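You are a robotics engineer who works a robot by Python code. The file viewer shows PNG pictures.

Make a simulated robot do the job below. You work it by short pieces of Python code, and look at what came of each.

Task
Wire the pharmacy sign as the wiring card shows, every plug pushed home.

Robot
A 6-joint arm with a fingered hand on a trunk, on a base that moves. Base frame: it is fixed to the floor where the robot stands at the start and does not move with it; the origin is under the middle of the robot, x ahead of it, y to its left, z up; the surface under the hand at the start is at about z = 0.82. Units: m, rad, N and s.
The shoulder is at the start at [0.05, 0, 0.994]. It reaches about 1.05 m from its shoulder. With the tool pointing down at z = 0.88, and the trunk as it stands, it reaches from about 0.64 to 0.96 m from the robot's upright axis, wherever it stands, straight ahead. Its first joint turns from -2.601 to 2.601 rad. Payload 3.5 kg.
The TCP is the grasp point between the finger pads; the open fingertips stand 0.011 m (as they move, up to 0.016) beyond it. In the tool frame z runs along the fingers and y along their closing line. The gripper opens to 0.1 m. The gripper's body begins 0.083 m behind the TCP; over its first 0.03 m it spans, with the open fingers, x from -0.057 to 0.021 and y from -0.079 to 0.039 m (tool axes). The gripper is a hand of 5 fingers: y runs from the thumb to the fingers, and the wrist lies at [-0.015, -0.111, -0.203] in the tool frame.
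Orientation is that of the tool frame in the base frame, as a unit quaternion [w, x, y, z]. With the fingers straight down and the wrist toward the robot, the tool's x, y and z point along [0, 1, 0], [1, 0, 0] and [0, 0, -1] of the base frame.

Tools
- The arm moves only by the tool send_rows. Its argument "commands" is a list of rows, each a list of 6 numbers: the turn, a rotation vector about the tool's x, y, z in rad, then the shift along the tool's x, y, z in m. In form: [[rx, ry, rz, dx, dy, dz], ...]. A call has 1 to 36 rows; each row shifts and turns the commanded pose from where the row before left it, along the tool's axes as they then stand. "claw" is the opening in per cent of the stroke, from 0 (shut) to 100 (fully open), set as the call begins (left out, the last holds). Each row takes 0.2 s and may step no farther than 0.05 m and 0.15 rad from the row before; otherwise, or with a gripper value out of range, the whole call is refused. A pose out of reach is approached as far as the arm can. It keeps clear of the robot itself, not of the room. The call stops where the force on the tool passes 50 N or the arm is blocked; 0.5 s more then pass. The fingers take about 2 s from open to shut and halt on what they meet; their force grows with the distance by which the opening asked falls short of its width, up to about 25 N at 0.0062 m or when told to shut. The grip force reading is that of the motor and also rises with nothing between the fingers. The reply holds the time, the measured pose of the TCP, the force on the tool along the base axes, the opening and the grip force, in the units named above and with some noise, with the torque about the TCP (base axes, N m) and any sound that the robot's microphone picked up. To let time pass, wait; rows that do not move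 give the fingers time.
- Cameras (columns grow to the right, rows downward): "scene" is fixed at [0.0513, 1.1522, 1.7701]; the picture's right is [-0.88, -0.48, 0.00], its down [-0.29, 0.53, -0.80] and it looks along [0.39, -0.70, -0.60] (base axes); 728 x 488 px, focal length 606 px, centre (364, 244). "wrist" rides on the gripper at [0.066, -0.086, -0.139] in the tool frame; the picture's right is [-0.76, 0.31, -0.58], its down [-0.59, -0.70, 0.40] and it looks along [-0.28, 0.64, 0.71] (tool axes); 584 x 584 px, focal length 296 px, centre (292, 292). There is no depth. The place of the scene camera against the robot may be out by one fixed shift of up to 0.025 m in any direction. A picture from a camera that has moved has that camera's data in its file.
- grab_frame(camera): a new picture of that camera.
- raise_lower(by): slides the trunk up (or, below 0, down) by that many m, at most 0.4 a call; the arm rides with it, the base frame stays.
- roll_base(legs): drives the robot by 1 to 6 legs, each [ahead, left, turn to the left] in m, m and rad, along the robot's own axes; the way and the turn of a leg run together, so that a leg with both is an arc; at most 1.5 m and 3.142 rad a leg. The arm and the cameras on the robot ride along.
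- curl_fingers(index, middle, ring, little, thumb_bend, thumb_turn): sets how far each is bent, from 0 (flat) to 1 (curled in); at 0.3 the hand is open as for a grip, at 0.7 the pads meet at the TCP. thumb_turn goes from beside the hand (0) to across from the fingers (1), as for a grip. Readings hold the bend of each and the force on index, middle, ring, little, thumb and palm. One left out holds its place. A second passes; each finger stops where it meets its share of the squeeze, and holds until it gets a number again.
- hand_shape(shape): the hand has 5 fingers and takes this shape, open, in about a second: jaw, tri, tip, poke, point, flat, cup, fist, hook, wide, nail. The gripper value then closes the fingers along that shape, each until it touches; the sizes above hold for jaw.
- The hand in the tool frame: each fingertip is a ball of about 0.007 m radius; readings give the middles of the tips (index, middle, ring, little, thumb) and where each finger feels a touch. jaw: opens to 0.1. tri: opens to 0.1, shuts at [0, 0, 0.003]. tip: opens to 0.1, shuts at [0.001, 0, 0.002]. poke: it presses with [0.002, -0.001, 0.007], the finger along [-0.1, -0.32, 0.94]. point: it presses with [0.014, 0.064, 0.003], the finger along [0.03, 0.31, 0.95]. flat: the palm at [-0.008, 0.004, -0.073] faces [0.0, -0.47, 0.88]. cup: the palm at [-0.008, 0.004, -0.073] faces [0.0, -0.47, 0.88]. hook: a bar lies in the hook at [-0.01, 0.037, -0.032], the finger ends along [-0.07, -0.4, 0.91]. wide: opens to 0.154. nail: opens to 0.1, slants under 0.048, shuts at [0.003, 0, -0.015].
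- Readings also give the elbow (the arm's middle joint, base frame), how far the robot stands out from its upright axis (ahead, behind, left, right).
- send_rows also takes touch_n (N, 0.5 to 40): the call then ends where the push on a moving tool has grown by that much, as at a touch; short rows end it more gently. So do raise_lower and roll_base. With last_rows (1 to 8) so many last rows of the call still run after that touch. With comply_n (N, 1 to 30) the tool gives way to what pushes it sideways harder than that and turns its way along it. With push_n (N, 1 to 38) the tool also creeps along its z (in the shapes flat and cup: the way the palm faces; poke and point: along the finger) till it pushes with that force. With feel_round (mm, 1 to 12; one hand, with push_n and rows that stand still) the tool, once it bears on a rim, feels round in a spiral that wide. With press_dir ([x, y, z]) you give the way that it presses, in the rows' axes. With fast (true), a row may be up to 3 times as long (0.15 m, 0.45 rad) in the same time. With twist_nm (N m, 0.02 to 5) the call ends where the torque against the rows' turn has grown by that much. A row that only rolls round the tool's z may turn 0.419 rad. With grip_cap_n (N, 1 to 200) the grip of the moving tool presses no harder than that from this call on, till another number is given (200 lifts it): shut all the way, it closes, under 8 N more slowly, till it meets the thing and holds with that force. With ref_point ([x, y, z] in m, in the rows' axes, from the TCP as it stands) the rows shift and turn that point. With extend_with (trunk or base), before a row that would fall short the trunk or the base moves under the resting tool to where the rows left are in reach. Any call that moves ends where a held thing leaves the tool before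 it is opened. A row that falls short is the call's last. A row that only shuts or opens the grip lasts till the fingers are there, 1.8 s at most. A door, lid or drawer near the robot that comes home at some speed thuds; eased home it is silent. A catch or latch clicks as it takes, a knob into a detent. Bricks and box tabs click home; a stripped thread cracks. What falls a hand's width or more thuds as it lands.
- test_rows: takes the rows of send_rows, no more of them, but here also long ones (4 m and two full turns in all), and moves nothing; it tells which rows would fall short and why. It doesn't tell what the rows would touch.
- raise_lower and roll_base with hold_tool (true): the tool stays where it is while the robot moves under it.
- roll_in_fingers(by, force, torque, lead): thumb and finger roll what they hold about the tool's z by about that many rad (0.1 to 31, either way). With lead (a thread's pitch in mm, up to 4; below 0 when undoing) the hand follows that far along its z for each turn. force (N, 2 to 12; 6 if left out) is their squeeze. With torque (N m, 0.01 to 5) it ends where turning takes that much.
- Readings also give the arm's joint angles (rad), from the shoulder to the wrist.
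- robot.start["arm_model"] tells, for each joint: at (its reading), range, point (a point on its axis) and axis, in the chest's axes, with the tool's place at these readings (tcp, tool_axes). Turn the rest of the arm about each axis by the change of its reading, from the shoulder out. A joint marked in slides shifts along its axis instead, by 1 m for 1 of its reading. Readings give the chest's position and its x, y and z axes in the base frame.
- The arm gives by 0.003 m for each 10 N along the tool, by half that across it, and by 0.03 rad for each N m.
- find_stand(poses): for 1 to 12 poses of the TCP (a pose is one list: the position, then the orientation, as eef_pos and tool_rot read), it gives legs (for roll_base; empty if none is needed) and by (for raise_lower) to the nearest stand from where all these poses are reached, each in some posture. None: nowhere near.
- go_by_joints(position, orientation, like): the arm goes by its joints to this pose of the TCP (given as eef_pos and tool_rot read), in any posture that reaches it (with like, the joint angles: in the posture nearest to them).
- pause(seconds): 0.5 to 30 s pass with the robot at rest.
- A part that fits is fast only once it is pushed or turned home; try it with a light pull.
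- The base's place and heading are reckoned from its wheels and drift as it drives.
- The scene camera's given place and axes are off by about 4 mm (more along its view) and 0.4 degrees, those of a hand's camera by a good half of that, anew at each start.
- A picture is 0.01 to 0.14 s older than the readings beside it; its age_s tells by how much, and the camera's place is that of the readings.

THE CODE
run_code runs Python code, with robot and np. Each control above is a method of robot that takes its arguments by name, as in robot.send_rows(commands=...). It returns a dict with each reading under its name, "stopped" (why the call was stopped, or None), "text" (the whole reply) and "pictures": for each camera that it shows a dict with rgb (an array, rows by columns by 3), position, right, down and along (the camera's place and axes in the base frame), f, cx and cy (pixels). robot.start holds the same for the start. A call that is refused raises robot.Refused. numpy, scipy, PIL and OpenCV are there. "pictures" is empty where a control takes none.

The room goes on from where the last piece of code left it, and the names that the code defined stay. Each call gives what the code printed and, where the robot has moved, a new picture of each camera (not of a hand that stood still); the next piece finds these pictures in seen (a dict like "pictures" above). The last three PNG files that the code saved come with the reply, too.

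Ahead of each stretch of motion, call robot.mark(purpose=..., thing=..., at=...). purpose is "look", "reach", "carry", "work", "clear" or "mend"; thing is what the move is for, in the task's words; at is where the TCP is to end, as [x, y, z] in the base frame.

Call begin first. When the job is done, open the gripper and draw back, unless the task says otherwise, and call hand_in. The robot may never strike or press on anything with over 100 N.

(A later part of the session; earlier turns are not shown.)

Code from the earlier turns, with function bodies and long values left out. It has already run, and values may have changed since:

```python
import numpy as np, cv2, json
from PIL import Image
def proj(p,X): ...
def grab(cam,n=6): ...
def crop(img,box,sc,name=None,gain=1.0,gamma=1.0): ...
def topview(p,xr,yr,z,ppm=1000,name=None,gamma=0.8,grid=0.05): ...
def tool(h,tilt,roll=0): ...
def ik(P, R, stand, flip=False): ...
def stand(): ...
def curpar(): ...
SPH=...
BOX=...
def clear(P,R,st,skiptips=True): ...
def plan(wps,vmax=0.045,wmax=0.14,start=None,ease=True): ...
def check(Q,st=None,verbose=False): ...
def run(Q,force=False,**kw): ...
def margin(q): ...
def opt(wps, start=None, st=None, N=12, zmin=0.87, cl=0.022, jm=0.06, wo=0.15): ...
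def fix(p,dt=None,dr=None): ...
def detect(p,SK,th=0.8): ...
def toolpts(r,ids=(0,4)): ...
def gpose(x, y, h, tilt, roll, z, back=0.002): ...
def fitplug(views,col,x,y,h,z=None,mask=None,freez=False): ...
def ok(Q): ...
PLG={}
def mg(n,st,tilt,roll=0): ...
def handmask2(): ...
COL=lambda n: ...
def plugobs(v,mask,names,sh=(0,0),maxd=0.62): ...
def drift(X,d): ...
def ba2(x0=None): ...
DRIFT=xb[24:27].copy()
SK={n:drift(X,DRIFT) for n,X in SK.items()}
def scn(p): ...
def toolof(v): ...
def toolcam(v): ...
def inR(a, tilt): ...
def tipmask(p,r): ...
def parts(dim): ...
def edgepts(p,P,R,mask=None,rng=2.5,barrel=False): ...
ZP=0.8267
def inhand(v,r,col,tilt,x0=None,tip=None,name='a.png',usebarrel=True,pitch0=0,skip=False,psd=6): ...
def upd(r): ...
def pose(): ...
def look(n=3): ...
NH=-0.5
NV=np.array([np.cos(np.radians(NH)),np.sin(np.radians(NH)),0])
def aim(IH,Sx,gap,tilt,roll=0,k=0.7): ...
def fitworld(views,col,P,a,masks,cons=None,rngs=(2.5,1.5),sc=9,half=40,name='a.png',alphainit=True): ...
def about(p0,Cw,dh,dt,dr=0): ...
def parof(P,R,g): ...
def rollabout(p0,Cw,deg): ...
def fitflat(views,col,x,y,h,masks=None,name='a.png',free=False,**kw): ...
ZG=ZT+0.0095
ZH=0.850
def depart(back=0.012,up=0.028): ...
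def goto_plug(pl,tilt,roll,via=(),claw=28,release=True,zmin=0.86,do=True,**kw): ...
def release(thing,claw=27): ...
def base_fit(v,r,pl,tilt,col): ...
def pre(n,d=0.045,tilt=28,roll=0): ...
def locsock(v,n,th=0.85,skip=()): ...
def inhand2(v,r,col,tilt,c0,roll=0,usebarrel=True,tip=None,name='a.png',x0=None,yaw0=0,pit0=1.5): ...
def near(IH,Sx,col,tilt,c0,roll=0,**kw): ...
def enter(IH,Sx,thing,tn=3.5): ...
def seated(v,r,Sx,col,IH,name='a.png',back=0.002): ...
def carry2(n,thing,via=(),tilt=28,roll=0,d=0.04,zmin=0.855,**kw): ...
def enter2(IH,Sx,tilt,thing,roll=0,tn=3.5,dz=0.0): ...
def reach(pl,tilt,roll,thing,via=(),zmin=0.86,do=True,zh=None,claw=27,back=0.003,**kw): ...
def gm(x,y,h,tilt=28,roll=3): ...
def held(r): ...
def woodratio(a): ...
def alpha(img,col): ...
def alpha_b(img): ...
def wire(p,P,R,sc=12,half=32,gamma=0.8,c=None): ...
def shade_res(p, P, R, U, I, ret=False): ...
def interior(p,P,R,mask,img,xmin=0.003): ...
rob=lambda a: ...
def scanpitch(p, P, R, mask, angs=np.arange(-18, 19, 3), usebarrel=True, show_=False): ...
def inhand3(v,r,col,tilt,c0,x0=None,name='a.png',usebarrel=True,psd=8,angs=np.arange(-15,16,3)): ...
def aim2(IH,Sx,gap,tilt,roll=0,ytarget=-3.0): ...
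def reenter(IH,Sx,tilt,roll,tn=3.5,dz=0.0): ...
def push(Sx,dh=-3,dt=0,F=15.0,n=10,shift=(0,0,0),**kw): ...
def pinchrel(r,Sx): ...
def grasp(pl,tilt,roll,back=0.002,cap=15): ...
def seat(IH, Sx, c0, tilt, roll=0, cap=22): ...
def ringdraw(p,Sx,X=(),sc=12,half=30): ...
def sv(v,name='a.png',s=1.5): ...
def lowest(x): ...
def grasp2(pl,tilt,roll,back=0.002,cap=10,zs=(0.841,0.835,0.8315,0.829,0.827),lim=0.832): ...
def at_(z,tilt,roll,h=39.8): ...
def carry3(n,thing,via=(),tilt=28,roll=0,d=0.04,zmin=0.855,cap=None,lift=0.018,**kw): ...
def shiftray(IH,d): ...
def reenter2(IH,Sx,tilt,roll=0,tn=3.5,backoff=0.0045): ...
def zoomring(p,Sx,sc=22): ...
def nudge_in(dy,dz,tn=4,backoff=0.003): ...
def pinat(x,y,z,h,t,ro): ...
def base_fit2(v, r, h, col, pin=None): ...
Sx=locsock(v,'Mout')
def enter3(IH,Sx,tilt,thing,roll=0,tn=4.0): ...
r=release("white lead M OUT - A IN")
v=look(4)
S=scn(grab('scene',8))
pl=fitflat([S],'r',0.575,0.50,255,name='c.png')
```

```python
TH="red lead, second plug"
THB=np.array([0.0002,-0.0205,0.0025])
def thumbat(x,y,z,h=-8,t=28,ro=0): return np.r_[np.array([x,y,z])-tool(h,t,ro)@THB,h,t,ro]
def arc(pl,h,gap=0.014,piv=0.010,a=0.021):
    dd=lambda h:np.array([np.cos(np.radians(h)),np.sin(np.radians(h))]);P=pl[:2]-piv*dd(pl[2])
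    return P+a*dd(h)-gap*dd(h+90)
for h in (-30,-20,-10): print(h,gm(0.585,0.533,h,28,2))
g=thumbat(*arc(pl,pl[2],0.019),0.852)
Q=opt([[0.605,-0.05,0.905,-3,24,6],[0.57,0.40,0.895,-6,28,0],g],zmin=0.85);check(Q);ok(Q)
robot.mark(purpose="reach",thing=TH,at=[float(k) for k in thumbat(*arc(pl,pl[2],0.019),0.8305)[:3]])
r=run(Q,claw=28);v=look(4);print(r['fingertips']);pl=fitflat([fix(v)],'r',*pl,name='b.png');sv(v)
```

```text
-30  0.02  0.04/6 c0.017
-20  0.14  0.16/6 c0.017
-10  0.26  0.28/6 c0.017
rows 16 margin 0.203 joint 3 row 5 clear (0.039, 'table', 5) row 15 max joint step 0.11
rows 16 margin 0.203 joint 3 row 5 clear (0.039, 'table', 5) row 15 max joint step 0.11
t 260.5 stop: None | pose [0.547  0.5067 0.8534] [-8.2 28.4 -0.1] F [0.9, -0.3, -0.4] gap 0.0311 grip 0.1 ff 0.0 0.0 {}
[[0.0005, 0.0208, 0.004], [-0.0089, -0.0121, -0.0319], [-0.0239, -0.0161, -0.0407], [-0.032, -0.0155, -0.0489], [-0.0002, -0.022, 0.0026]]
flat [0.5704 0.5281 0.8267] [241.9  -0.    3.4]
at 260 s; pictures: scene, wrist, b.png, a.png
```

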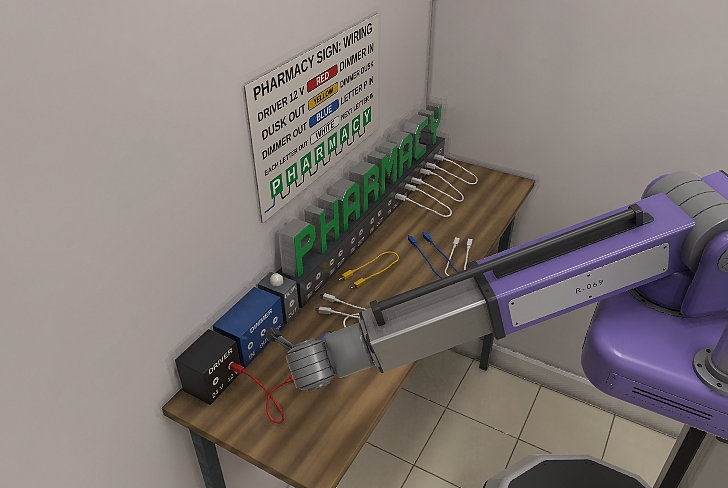

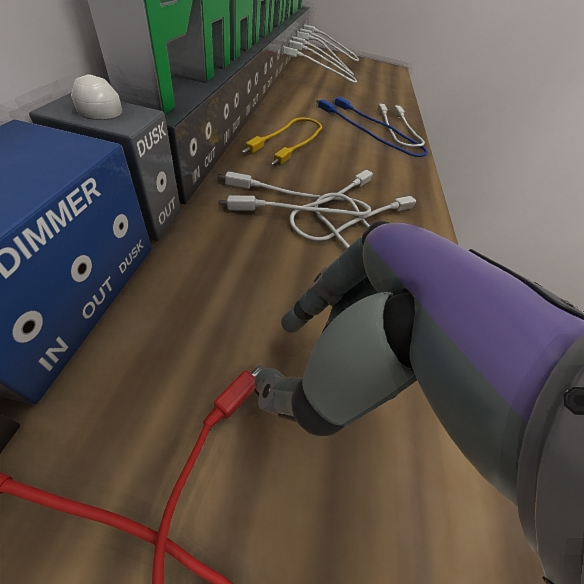

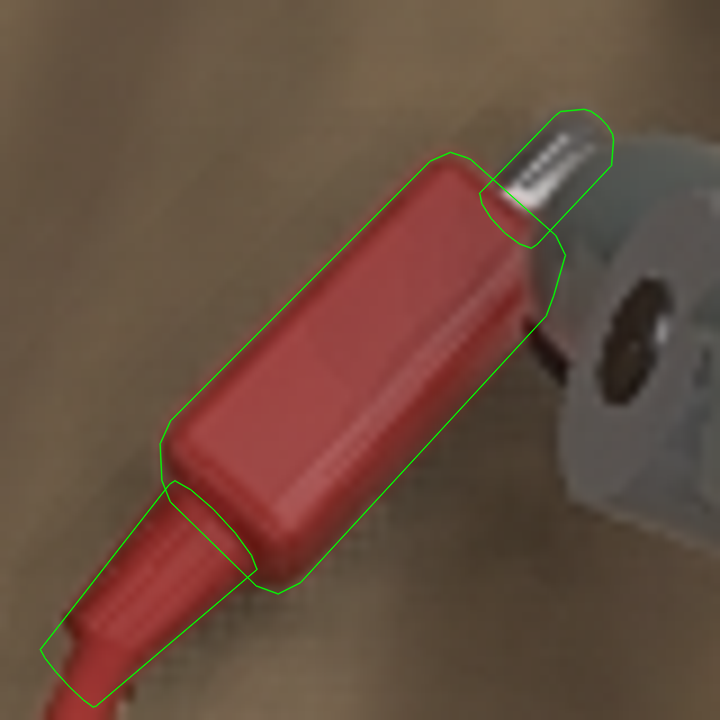

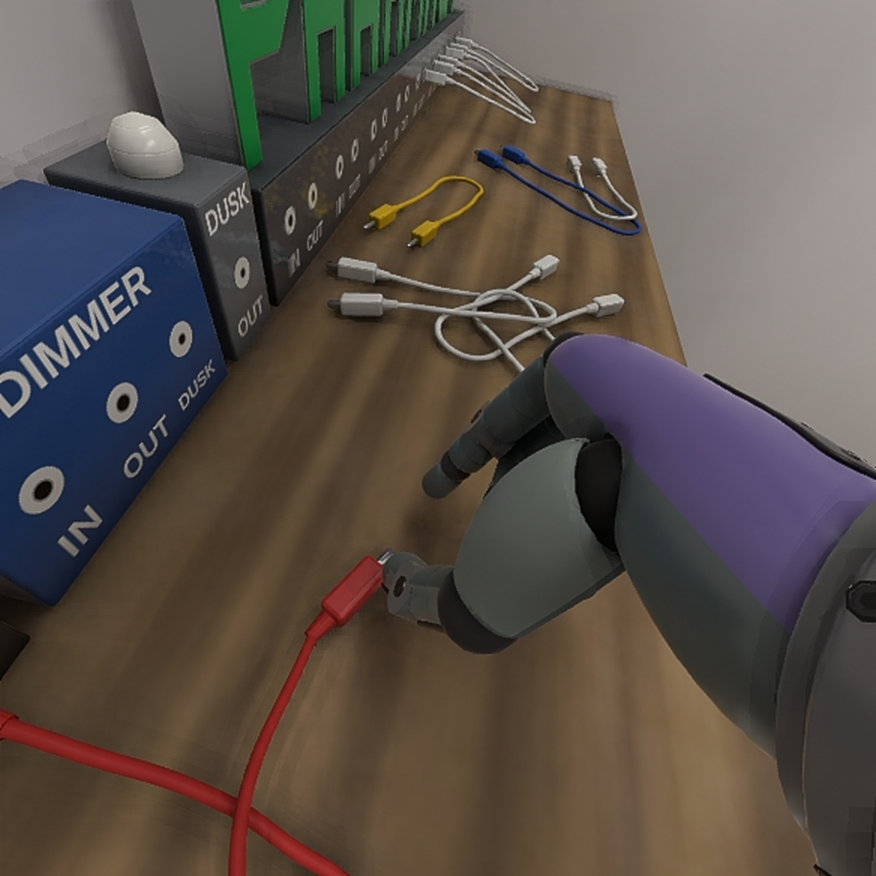

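```python
THB=np.array(r['fingertips'][4]);zz=0.8310
s=arc(pl,pl[2],0.019)
Q=[thumbat(*s,0.840),thumbat(*s,0.833)]+[thumbat(*arc(pl,h,g_,a=0.020),zz) for h,g_ in ((245,0.015),(262,0.014),(279,0.014),(296,0.014),(313,0.014),(330,0.0135),(345,0.013))]
Q=np.array(Q)
robot.mark(purpose="work",thing=TH,at=[float(k) for k in Q[-1][:3]])
r=run(Q,touch_n=5);v=look(4);print(toolpts(r)[:,2]);sv(v)
```

```text
rows 9 margin 0.278 joint 6 row 1 clear (0.0183, 'table', 5) row 2 max joint step 0.01
t 263.6 stop: None | pose [0.5861 0.4992 0.8318] [-8.2 28.3 -0.1] F [0.1, 0.3, -0.4] gap 0.0311 grip 0.1 ff 0.0 0.0 {}
[0.8285 0.8294]
at 264 s; pictures: scene, wrist, a.png
```

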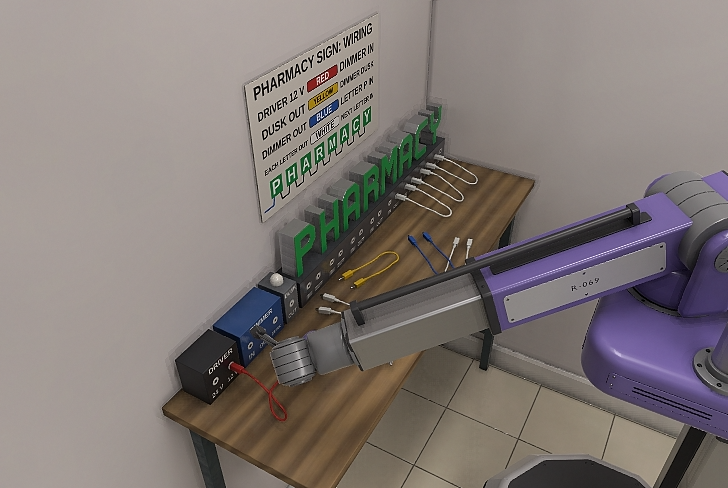

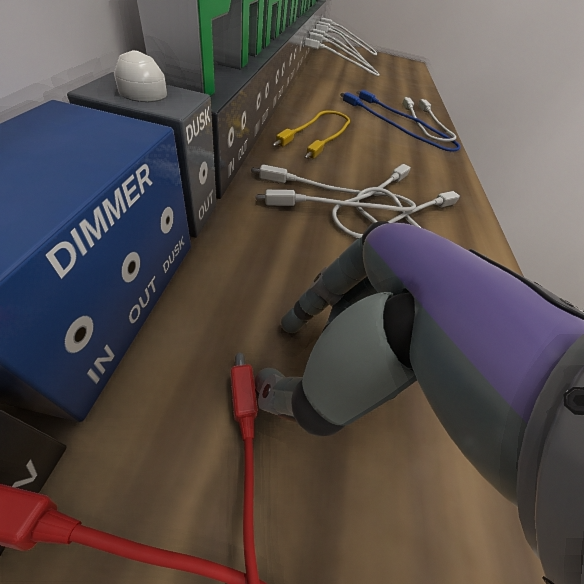

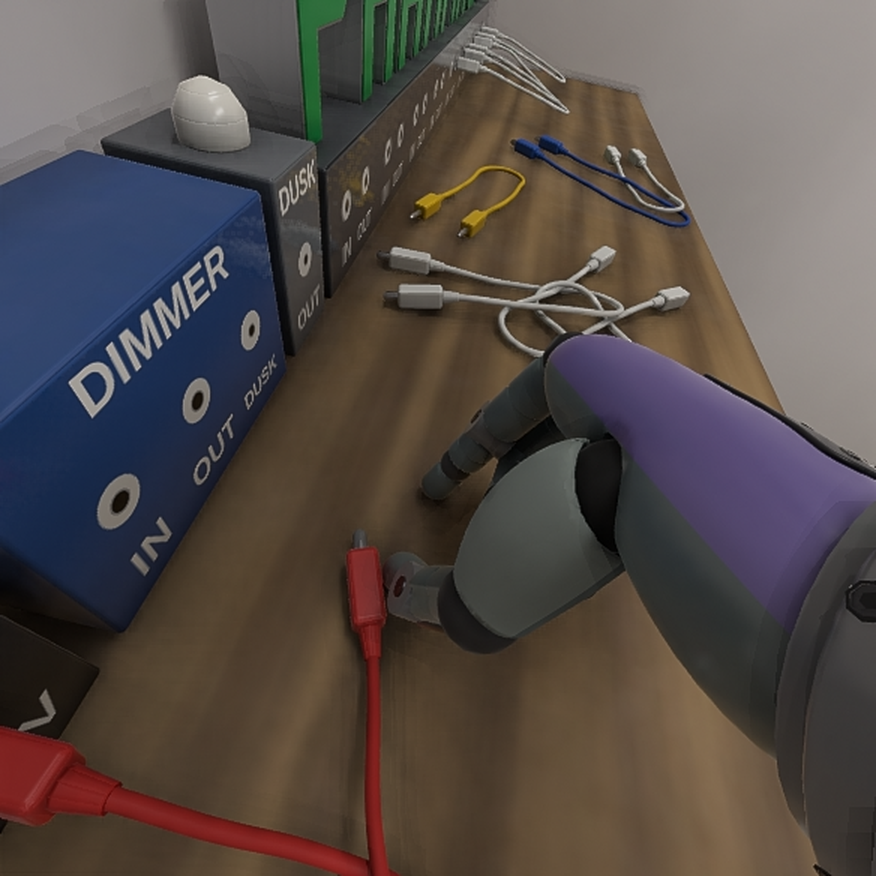

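```python
pl=fitflat([fix(v)],'r',0.603,0.526,283,name='b.png');pf=fitflat([fix(v)],'r',*pl,name='c.png',free=True)
print(stand(),BOX,SPH)
def gm2(pl,t,ro,st,dh=0):
    g=gpose(pl[0],pl[1],pl[2]+dh,t,ro,0.83);R=tool(*g[3:]);q=ik(g[:3],R,st);m=margin(q);return '%5.2f/%d q7 %.2f c%.3f %s'%(m[0],m[1],q[6],*clear(g[:3],R,st)[:2])
st0=np.array(stand())
for y in (0.225,0.5,0.6,0.7,0.8):
    st=st0.copy();st[1]=y;print(y,' | '.join(gm2(pl,t,2,list(st)) for t in (10,16,22,28)))
```

```text
flat [0.6047 0.5271 0.8267] [291.2  -0.   -0. ]
flat [0.6049 0.5259 0.8242] [291.3  -8.    3.1]
(-0.0663, 0.226, np.float64(0.0004999999583333395), 1.211) [((0.38, -0.45, 0.79), (0.755, 0.71, 0.821), 'table'), ((0.672, -0.44, 0.82), (0.755, 0.355, 0.898), 'base'), ((0.685, -0.43, 0.82), (0.735, 0.345, 1.008), 'letters'), ((0.675, 0.36, 0.82), (0.755, 0.66, 0.92), 'boxes'), ((0.69, 0.365, 0.82), (0.73, 0.405, 0.945), 'dome'), ((0.75, -1, 0), (1, 2, 3), 'back'), ((-1, -1, 0), (1, -0.455, 3), 'side')] [((0, 0.014, 0.002), 0.007), ((0, -0.014, 0.003), 0.007), ((0.008, 0.03, -0.03), 0.011), ((0.012, 0.02, -0.07), 0.013), ((-0.013, 0.025, -0.032), 0.01), ((-0.03, 0.022, -0.034), 0.01), ((-0.048, 0.015, -0.044), 0.01), ((-0.024, -0.015, -0.035), 0.008), ((0, -0.03, -0.035), 0.011), ((0, -0.035, -0.08), 0.02), ((-0.017, -0.02, -0.1), 0.04), ((-0.015, -0.07, -0.15), 0.042), ((0.066, -0.086, -0.139), 0.02), ((np.float64(-0.015046839999999999), np.float64(-0.11124065000000001), np.float64(-0.20294403000000003)), 0.052)]
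0.225 -0.05/3 q7 -2.95 c0.014 back | -0.07/3 q7 -2.89 c0.021 boxes | -0.10/3 q7 -2.84 c0.018 boxes | -0.13/3 q7 -2.79 c0.015 boxes
0.5  0.02/6 q7 2.98 c0.014 back | -0.05/6 q7 3.05 c0.021 boxes | -0.11/6 q7 3.12 c0.018 boxes | -0.10/6 q7 -3.10 c0.015 boxes
0.6  0.15/5 q7 2.85 c0.014 back |  0.08/6 q7 2.92 c0.021 boxes |  0.01/6 q7 2.99 c0.018 boxes | -0.06/6 q7 3.06 c0.015 boxes
0.7  0.20/5 q7 2.71 c0.014 back |  0.21/6 q7 2.79 c0.021 boxes |  0.14/6 q7 2.87 c0.018 boxes |  0.06/6 q7 2.95 c0.015 boxes
0.8  0.26/5 q7 2.59 c0.014 back |  0.30/5 q7 2.67 c0.021 boxes |  0.25/6 q7 2.75 c0.018 boxes |  0.17/6 q7 2.83 c0.015 boxes
at 264 s; pictures: b.png, c.png
```

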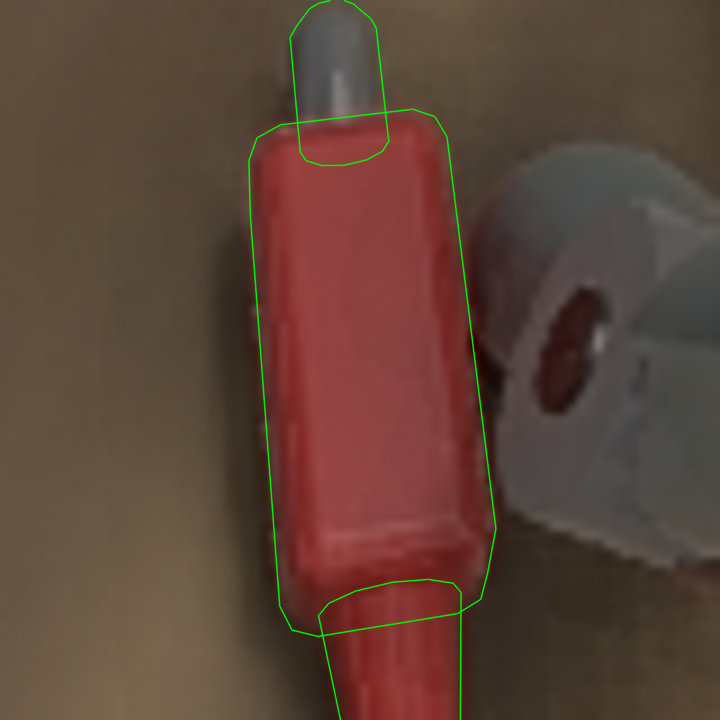

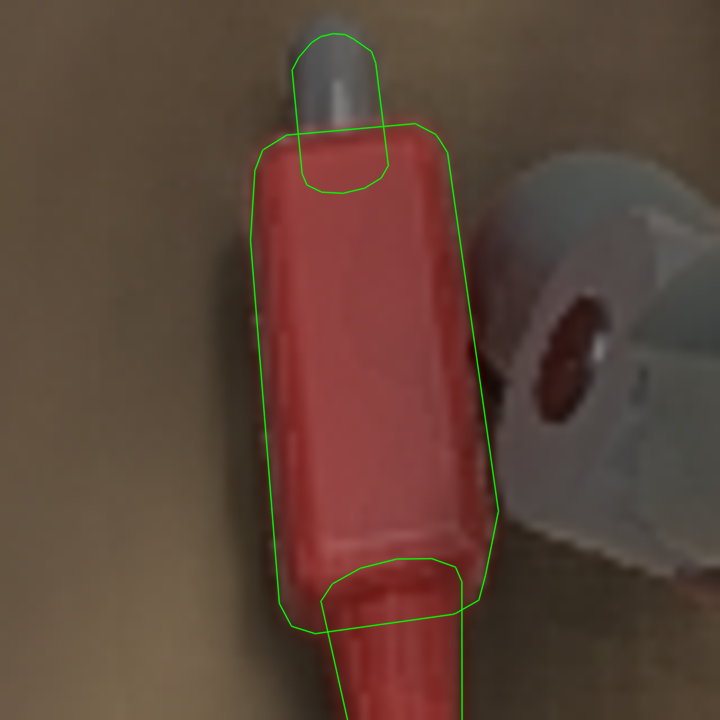

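```python
def mg(g,st): R=tool(*g[3:]);m=margin(ik(g[:3],R,st));return '%5.2f/%d'%m
items=[('R2 t22',gpose(*pl,22,2,0.83)),('R2 t22 hover',gpose(*pl,22,2,0.86)),('dIN pre',pre('dIN',0.035,22)),('dIN',pre('dIN',-0.009,22)),('dDUSK pre',pre('dDUSK',0.035)),('dusk pre',pre('duskOUT',0.035)),('dOUT pre',pre('dOUT',0.035)),('Pin pre',pre('Pin',0.035)),('Hin',pre('Hin',-0.009)),
('Y1',gpose(*PLG['Y1'],28,2,0.83)),('Y2',gpose(*PLG['Y2'],28,2,0.83)),('WC1',gpose(*PLG['WC1'],28,2,0.83)),('B1',gpose(*PLG['B1'],28,2,0.83)),('B2',gpose(*PLG['B2'],28,2,0.83)),('WF1',gpose(*PLG['WF1'],28,2,0.83)),('WF2',gpose(*PLG['WF2'],28,2,0.83)),('Min',pre('Min',-0.009)),('WD1',gpose(*PLG['WD1'],28,2,0.83)),('WE1',gpose(*PLG['WE1'],15,2,0.83))]
sts=[(-0.066,0.226),(-0.066,0.4),(-0.066,0.55),(-0.066,0.66),(-0.066,0.75),(-0.09,0.66)]
print(' '*14,sts)
for n,g in items: print('%14s'%n,'   '.join(mg(g,[x,y,0,1.211]) for x,y in sts))
```

```text
[(-0.066, 0.226), (-0.066, 0.4), (-0.066, 0.55), (-0.066, 0.66), (-0.066, 0.75), (-0.09, 0.66)]
        R2 t22 -0.09/3   -0.04/6   -0.05/6    0.09/6    0.20/6    0.09/6
  R2 t22 hover -0.06/3   -0.05/6   -0.03/6    0.11/6    0.22/6    0.11/6
       dIN pre  0.46/5    0.64/5    0.46/3    0.42/3    0.46/3    0.53/3
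           dIN  0.36/3    0.65/5    0.65/1    0.63/3    0.65/1    0.65/1
     dDUSK pre  0.50/6    0.46/3    0.34/3    0.38/3    0.49/3    0.49/3
      dusk pre  0.54/6    0.39/3    0.35/3    0.45/3    0.60/3    0.56/3
      dOUT pre  0.47/6    0.53/3    0.36/3    0.36/3    0.43/3    0.47/3
       Pin pre  0.54/3    0.34/3    0.39/3    0.55/3    0.63/1    0.62/1
           Hin  0.60/3    0.56/3    0.63/1    0.65/1    0.47/3    0.61/3
            Y1  0.25/3    0.51/3    0.60/1    0.39/3    0.06/3    0.31/3
            Y2  0.44/3    0.57/1    0.56/3    0.21/3   -0.11/3    0.13/3
           WC1  0.50/3    0.33/3    0.40/3    0.56/1    0.58/1    0.57/1
            B1  0.46/6    0.58/1    0.52/3    0.19/3   -0.12/3    0.10/3
            B2  0.44/3    0.58/1    0.55/3    0.19/3   -0.13/3    0.11/3
           WF1  0.02/6    0.23/6    0.27/3   -0.08/3   -0.41/3   -0.17/3
           WF2  0.08/6    0.30/6    0.41/3    0.04/3   -0.30/3   -0.04/3
           Min  0.62/1    0.64/3    0.20/3   -0.18/3   -0.52/3   -0.26/3
           WD1  0.22/3    0.27/2    0.05/2   -0.09/2   -0.18/2   -0.08/2
           WE1  0.17/5    0.09/5    0.05/5    0.03/5    0.02/5    0.02/5
at 264 s; pictures: none, as the robot has not moved
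```

```python
p=curpar();a=p+[-0.003,0,0.014,0,0,0];g=gpose(pl[0],pl[1],-24,24,2,0.868)
Q=plan([a,g],vmax=0.02);check(Q)
robot.mark(purpose="reach",thing=TH,at=[float(k) for k in gpose(*pl,22,2,ZG)[:3]])
r=run(Q)
r=robot.roll_base(legs=[[0,0.445,0]],hold_tool=True);print(r['text']);upd(r);print(stand(),curpar())
```

```text
rows 5 margin 0.200 joint 6 row 4 clear (0.0262, 'table', 5) row 0 max joint step 0.09
rows 5 margin 0.200 joint 6 row 4 clear (0.0262, 'table', 5) row 0 max joint step 0.09
t 265.1 stop: None | pose [0.6005 0.5298 0.8717] [-24.   24.3   2. ] F [-0.1, 0.3, -0.3] gap 0.0311 grip 0.0 ff 0.0 0.1 {}
clock: 274.3
eef_pos: [0.6023, 0.5245, 0.8732]
tool_rot: [0.027, 0.954, -0.212, 0.209]
ft_force: [0.5, -0.7, 0.3]
torque: [0.02, 0.0, 0.0]
finger_gap: 0.0311
grasp_force: 0.0
shape: tip
bend: [0.58, 0.91, 0.94, 0.96, 0.58, 1.0]
finger forces: [0.0, 0.1, 0.0, 0.0, 0.1, 0.1]
fingertips: [[0.0005, 0.0208, 0.004], [-0.0089, -0.0121, -0.0319], [-0.0239, -0.0161, -0.0407], [-0.032, -0.0155, -0.0489], [-0.0002, -0.022, 0.0026]]
joint angles: [0.009, 1.304, 0.0, 0.112, -0.75, -1.3, 2.337]
elbow: [0.4609, 0.6625, 1.0808]
trunk travel left (down, up): [-0.707, 0.003]
robot x, y, heading: [-0.0618, 0.6722, -0.014]
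stands out: [0.723, 0.337, 0.311, 0.31]
chest position: [-0.0636, 0.673, 1.2108]
chest axes: [[0.9999, -0.012, -0.0008], [0.012, 0.9999, -0.0006], [0.0008, 0.0006, 1.0]]
(-0.0636, 0.673, np.float64(-0.012000623996963604), 1.2108) [  0.6023   0.5245   0.8732 -24.6005  24.2501   2.1273]
at 274 s; pictures: scene, wrist
```

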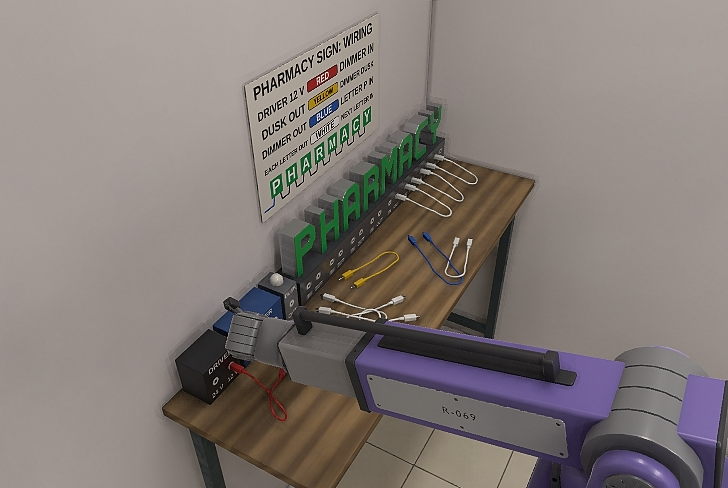

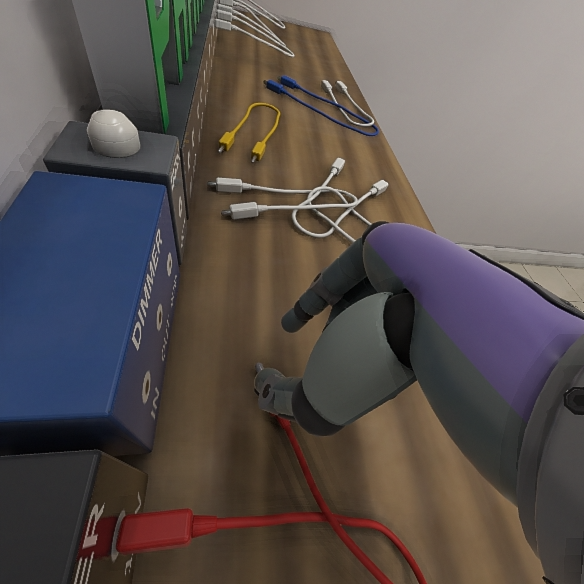

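```python
vold=v; v=look(8)
for k,col in (('WC1','w'),('WC2','w'),('Y1','y'),('Y2','y')):
    a=fitflat([fix(vold)],col,*PLG[k],name=None);b=fitflat([fix(v)],col,*a,name=None);print(k,np.round((b-a)*[1000,1000,1],1))
d=detect(fix(v),{k:SK[k] for k in ('dIN','dOUT','dDUSK','duskOUT')},0.6)
for k,o in d.items(): print(k,o,proj(fix(v),SK[k]))
```

```text
flat [0.6214 0.3402 0.8267] [20.6  0.   0.1]
flat [0.621  0.3494 0.8267] [18.1 -0.   0. ]
WC1 [-0.5  9.2 -2.6]
flat [0.6368 0.3003 0.8267] [ 5.1 -0.   0.3]
flat [0.6366 0.3092 0.8267] [5.1 0.  0.1]
WC2 [-0.3  8.9 -0. ]
flat [0.602  0.2239 0.8267] [73.9  0.1 -0. ]
flat [0.6014 0.2313 0.8267] [73.8  0.  -0. ]
Y1 [-0.7  7.5 -0.1]
flat [0.6417 0.2119 0.8267] [72.7  0.  -0. ]
flat [0.6412 0.2181 0.8267] [72.7  0.1 -0. ]
Y2 [-0.6  6.2 -0. ]
at 274 s; pictures: none, as the robot has not moved
```

```python
print(DRIFT)
C=SK['12V']-NV*0.0145
x,ims=fitworld([fix(v)],'r',C+[0,0.009,0],[NH,0,0],[None],lambda x:np.r_[(x[2]-C[2])/0.0002,x[4]/1,x[5]/20],name='a.png',half=60,sc=7);print(np.round((x[:3]-C)*1000,1),x[3:])
```

```text
[0.0003 0.0043 0.0003]
[-0.6  9.5 -0.3] [-1.0794 -0.3852  9.2791]
at 274 s; pictures: a.png
```

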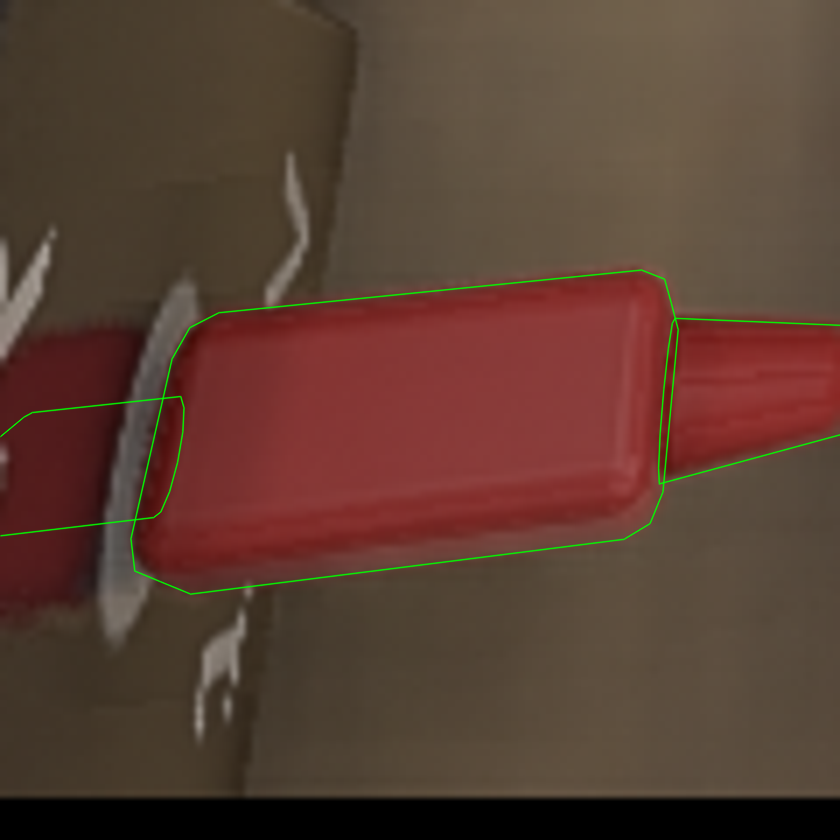

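```python
def shiftmap(dx,dy,dth=0.0):
    global DRIFT,BOX,NH,NV
    d=np.array([dx,dy,dth])
    for k in SK: SK[k]=drift(SK[k],d)
    for k in PLG: q=drift(np.r_[PLG[k][:2],0],d);PLG[k]=np.r_[q[:2],PLG[k][2]+np.degrees(dth)]
    DRIFT=DRIFT+d;BOX=[(tuple(np.array(lo)+[dx,dy,0]),tuple(np.array(hi)+[dx,dy,0]),n) for lo,hi,n in BOX]
    NH=NH+np.degrees(dth);NV=np.array([np.cos(np.radians(NH)),np.sin(np.radians(NH)),0])
shiftmap(-0.0005,0.009)
pl=np.array([0.6040,0.5362,-69.]);print(gm(*pl,22,2))
g=gpose(*pl,22,2,ZH,0.002);m=(curpar()+g)/2;m[2]=0.867
Q=plan([m,g]);check(Q);ok(Q);r=run(Q)
v=look(4);pl=fitflat([fix(v)],'r',*pl,name='b.png');pf=fitflat([fix(v)],'r',*pl,name='c.png',free=True)
```

```text
0.09  0.10/6 c0.018
rows 7 margin 0.101 joint 6 row 6 clear (0.0283, 'back', 13) row 6 max joint step 0.10
rows 7 margin 0.101 joint 6 row 6 clear (0.0283, 'back', 13) row 6 max joint step 0.10
t 276.1 stop: None | pose [0.6022 0.5404 0.8535] [-68.7  22.4   1.9] F [0.1, 0.1, -0.7] gap 0.0311 grip 0.1 ff 0.0 0.0 {}
flat [0.6053 0.5367 0.8267] [-67.5  -0.   -0. ]
flat [0.6053 0.5367 0.8267] [-69.   -3.7   0.1]
at 276 s; pictures: scene, wrist, b.png, c.png
```

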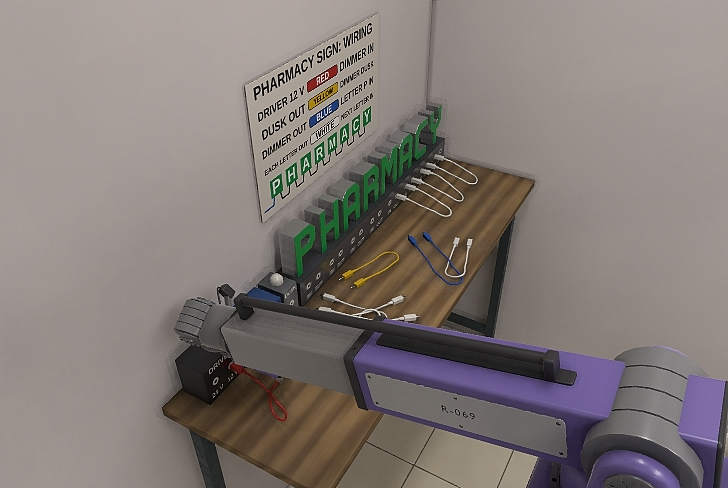

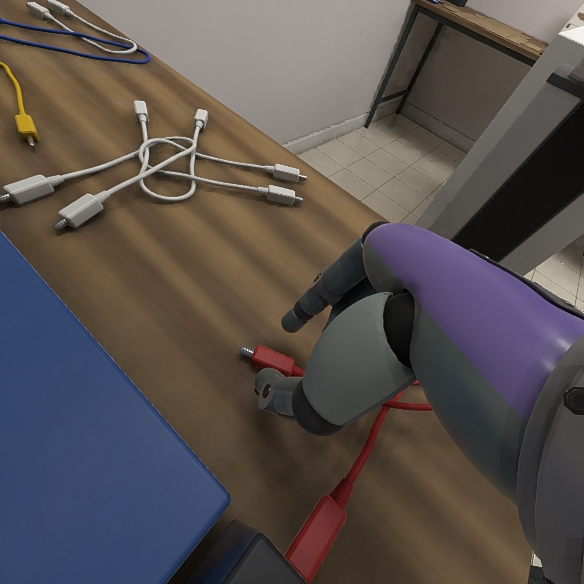

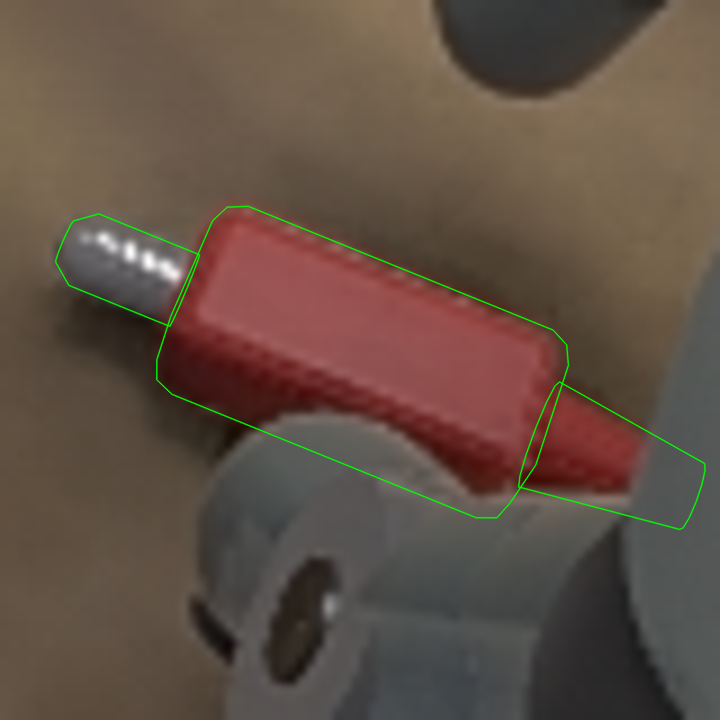

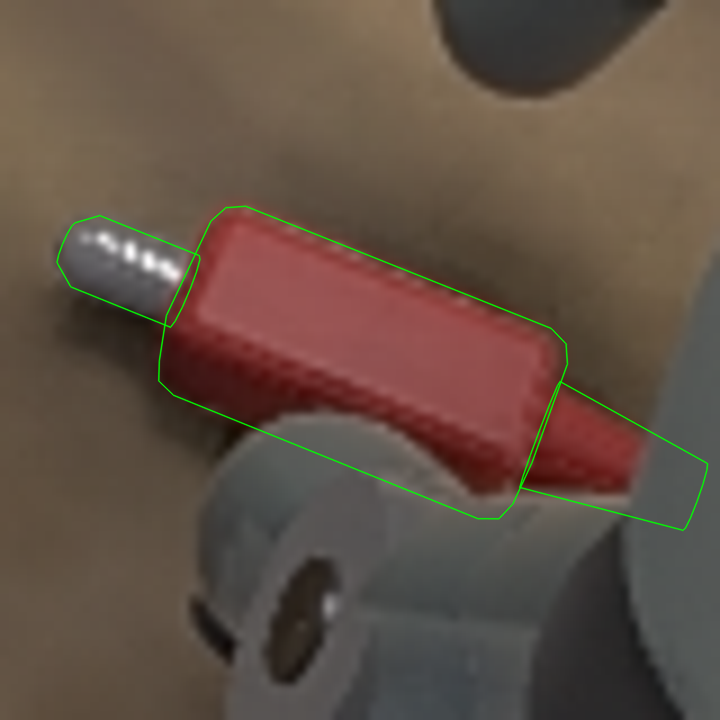

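```python
VP=look(8);pl[2]=-68.3
r,vg=grasp2(pl,23,2,cap=11);v=look();c0,im=base_fit(v,r,pl,23,'r');Image.fromarray(im).save('a.png')
```

```text
rows 5 margin 0.080 joint 6 row 4 clear (0.0148, 'boxes', 11) row 4 max joint step 0.01
t 277.9 stop: stopped in row 5: the force on the tool changed by as much as was asked; the commanded pose now lies on the row's line, as far along as the tool got | pose [0.6031 0.5403 0.8311] [-68.6  22.8   2. ] F [-0.2, -0.4, 0.2] gap 0.0241 grip 12.3 ff 6.0 6.0 {}
tips [0.8298 0.8317]
t 278.7 stop: None | pose [0.6031 0.5404 0.8313] [-68.6  22.8   2. ] F [-0.3, 0.6, 0.1] gap 0.0188 grip 4.7 ff 4.3 4.7 {'mean force': [0.09, 0.38, 0.52]}
[[0.0007, 0.0076, 0.0033], None, None, None, [0.0005, -0.0041, 0.0024]] [0.0014, 0.0126, 0.0033] [0.0011, -0.0099, 0.0028]
on table: c(tool) [1.7 0.9 5.2] dyaw 0.1 roll -3.8 pinch in plug [-2.  -1.1  1.6]
at 279 s; pictures: scene, wrist, a.png
```

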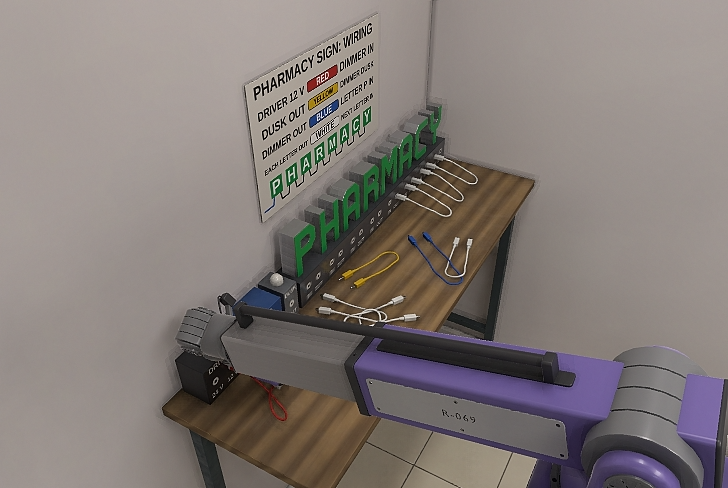

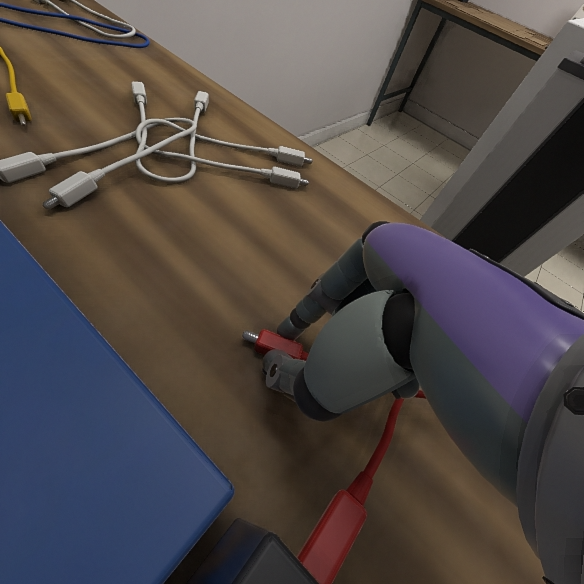

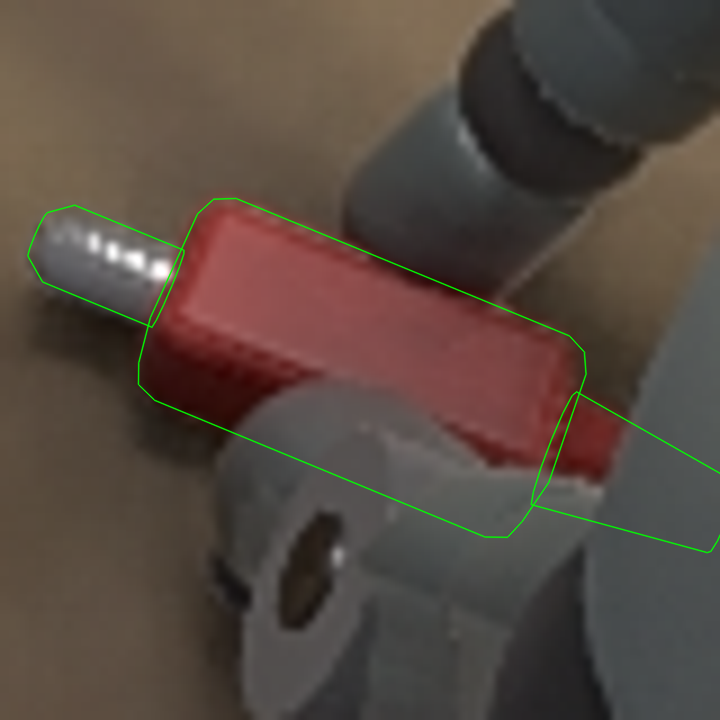

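```python
p=curpar();a=p+[0,0,0.02,0,0,0];g=pre('dIN',0.035,23,0)
Q=np.vstack([p+[0,0,0.0005,0,0,0],p+[0,0,0.001,0,0,0],p+[0,0,0.004,0,0,0],a,opt([[0.60,0.538,0.866,-35,23,1],g],start=a,zmin=0.85)]);check(Q);ok(Q)
robot.mark(purpose="carry",thing=TH,at=[float(k) for k in pre('dIN',0.0,23)[:3]])
r=run(Q,claw=0,grip_cap_n=11);print(r['touch'],r['fingertips'][0],r['fingertips'][4])
v=look(6);Sx=locsock(v,'dIN');print(Sx);IH=inhand3(v,r,'r',23,c0)
```

```text
rows 14 margin 0.081 joint 6 row 0 clear (0.0164, 'boxes', 11) row 0 max joint step 0.10
rows 14 margin 0.081 joint 6 row 0 clear (0.0164, 'boxes', 11) row 0 max joint step 0.10
t 282.0 stop: None | pose [0.6117 0.5467 0.8708] [-0.7 22.8 -0.3] F [0.4, 1.0, -0.6] gap 0.009 grip 4.7 ff 5.3 5.2 {}
[[0.0008, 0.0075, 0.0032], None, None, None, [0.0009, -0.0047, 0.0027]] [0.0014, 0.0121, 0.0029] [0.001, -0.0104, 0.0023]
socket dIN offset mm [ 1.1 -0.7  0.1] {'dIN': 0.92, 'dOUT': 0.93, 'dDUSK': 0.93} rms 0.43
[0.6772 0.5416 0.8642]
in hand c [1.4 0.3 5.6] ypr [ 0.6  0.2 -9.7] contacts [[-1.5, -7.4, 0.7], [-1.5, 4.6, 3.3]] tip [22.9  0.1 14.6]
scan {-15: np.float64(16.8), -12: np.float64(11.7), -9: np.float64(6.1), -6: np.float64(1.6), -3: np.float64(0.5), 0: np.float64(0.0), 3: np.float64(0.0), 6: np.float64(0.3), 9: np.float64(3.5), 12: np.float64(10.1), 15: np.float64(21.0)}
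  final c [1.4 0.5 5.5] ypr [ 1.   1.3 -9.6] pitch sd 3.7 tip [23.   0.1 14.1]
at 282 s; pictures: scene, wrist, a.png
```

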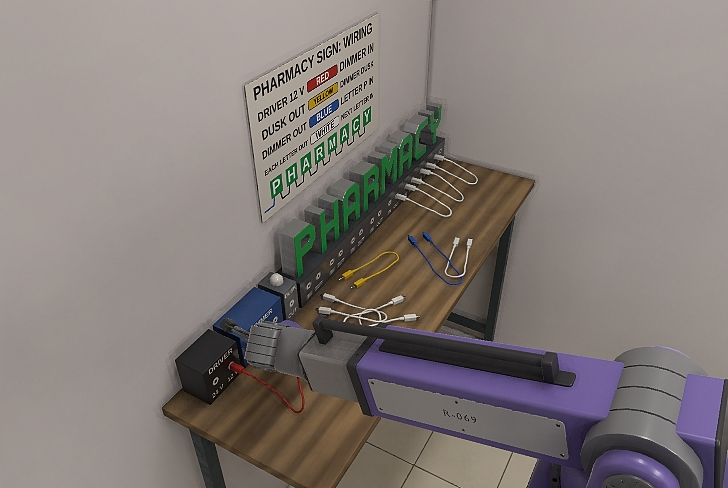

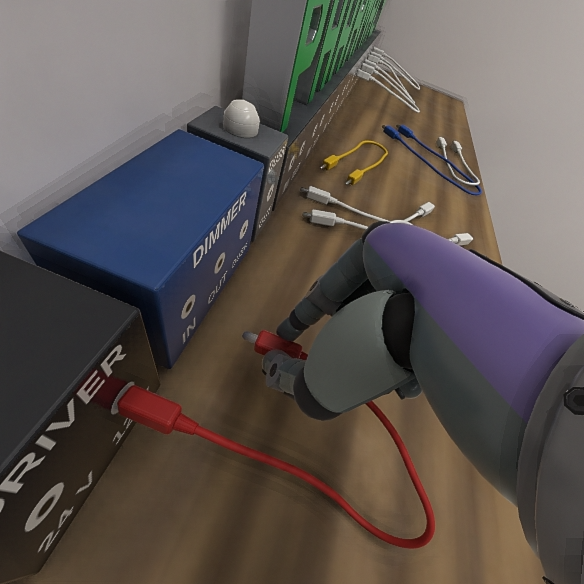

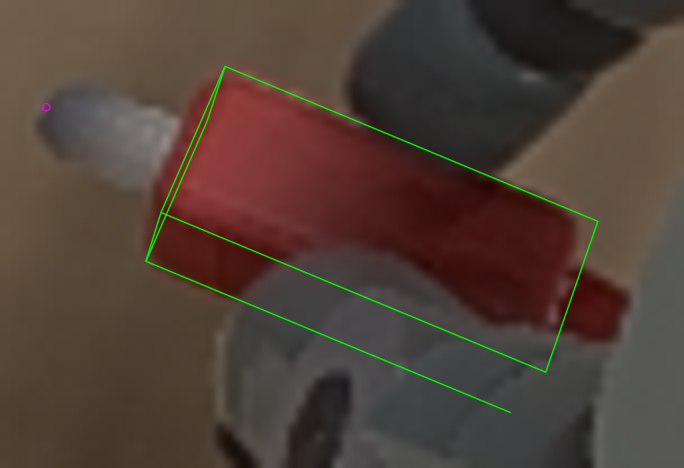

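```python
def pinzoom(v,IH,name='b.png',sc=24):
    p=toolcam(v);u=proj(p,IH['tip']);b=(int(u[0])-8,int(u[1])-11,int(u[0])+26,int(u[1])+19)
    im=np.array(crop(v['rgb'],b,sc,gamma=0.7,gain=1.3)).copy();ax=IH['R'][:,0];ray=IH['tip']-p['position'];s=np.cross(ax,ray);s/=np.linalg.norm(s)
    pts=[IH['tip']-ax*a+s*w*k for k in (1,-1) for a,w in ((0,0),(0.0003,0.0011),(0.001,0.002),(0.002,0.0026),(0.003,0.00275),(0.005,0.00275),(0.007,0.00275),(0.0094,0.00275))]
    for q in pts: cv2.circle(im,tuple(int(k) for k in (proj(p,q)-b[:2])*sc),2,(0,255,0),-1)
    if name: Image.fromarray(im).save(name)
    return im
def settip(IH,v,du=0,dv=0,dray=0.0):
    p=toolcam(v);u=proj(p,IH['tip'])+[du,dv];d=p['along']+p['right']*(u[0]-p['cx'])/p['f']+p['down']*(u[1]-p['cy'])/p['f'];d/=np.linalg.norm(d)
    J=dict(IH);J['tip']=p['position']+d*(np.linalg.norm(IH['tip']-p['position'])+dray);print('tip',np.round(J['tip']*1000,1));return J
J=settip(IH,v,-0.9,1.0,0.0011);pinzoom(v,J);
```

```text
tip [22.9 -0.1 15.5]
at 282 s; pictures: b.png
```

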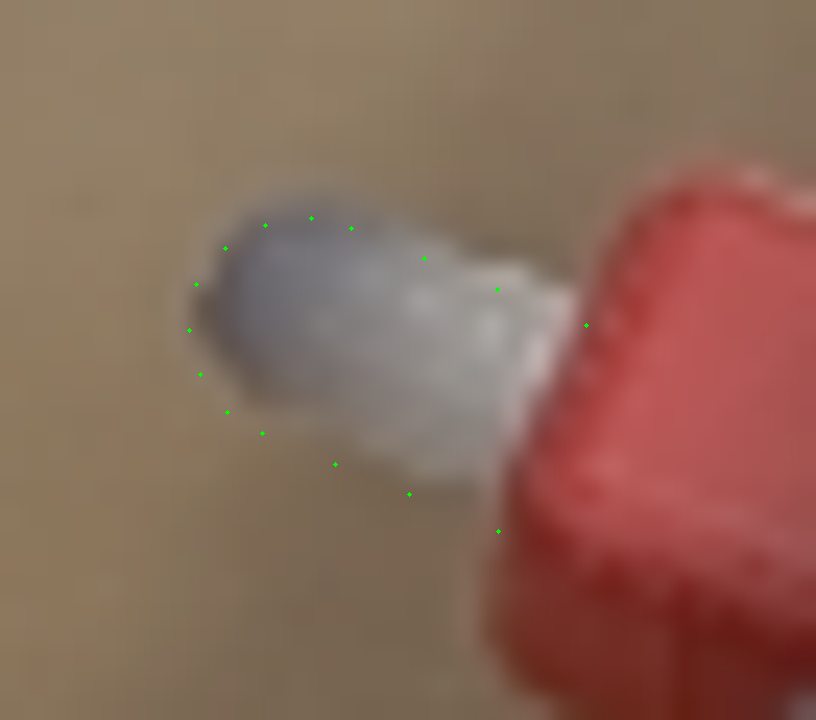

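```python
IH=settip(IH,v,-0.5,0.25,0.0012)
e,v,r=enter3(IH,Sx,24,"red lead's plug into DIMMER IN",roll=0,tn=3.5);pinchrel(r,Sx);print(r['touch'],r['fingertips'][0],r['fingertips'][4])
Image.fromarray(zoomring(fix(v),Sx)).save('a.png')
```

```text
tip [22.9  0.4 15.3]
rows 7 margin 0.470 joint 3 row 0 clear (0.0114, 'boxes', 2) row 6 max joint step 0.03
t 284.6 stop: stopped in row 7: the force on the tool changed by as much as was asked; the commanded pose now lies on the row's line, as far along as the tool got | pose [0.6511 0.5445 0.8713] [-4.1 23.3  0. ] F [0.4, -0.5, -0.3] gap 0.0081 grip 7.1 ff 7.2 7.9 {}
tip-socket mm [2.8 0.8 2.6] None
pinch-socket mm [-22.4   1.7   6.4]
[[0.0014, 0.0065, 0.0022], None, None, None, [0.0011, -0.0039, 0.0016]] [0.0014, 0.0121, 0.0029] [-0.0002, -0.0105, 0.0025]
at 285 s; pictures: scene, wrist, a.png
```

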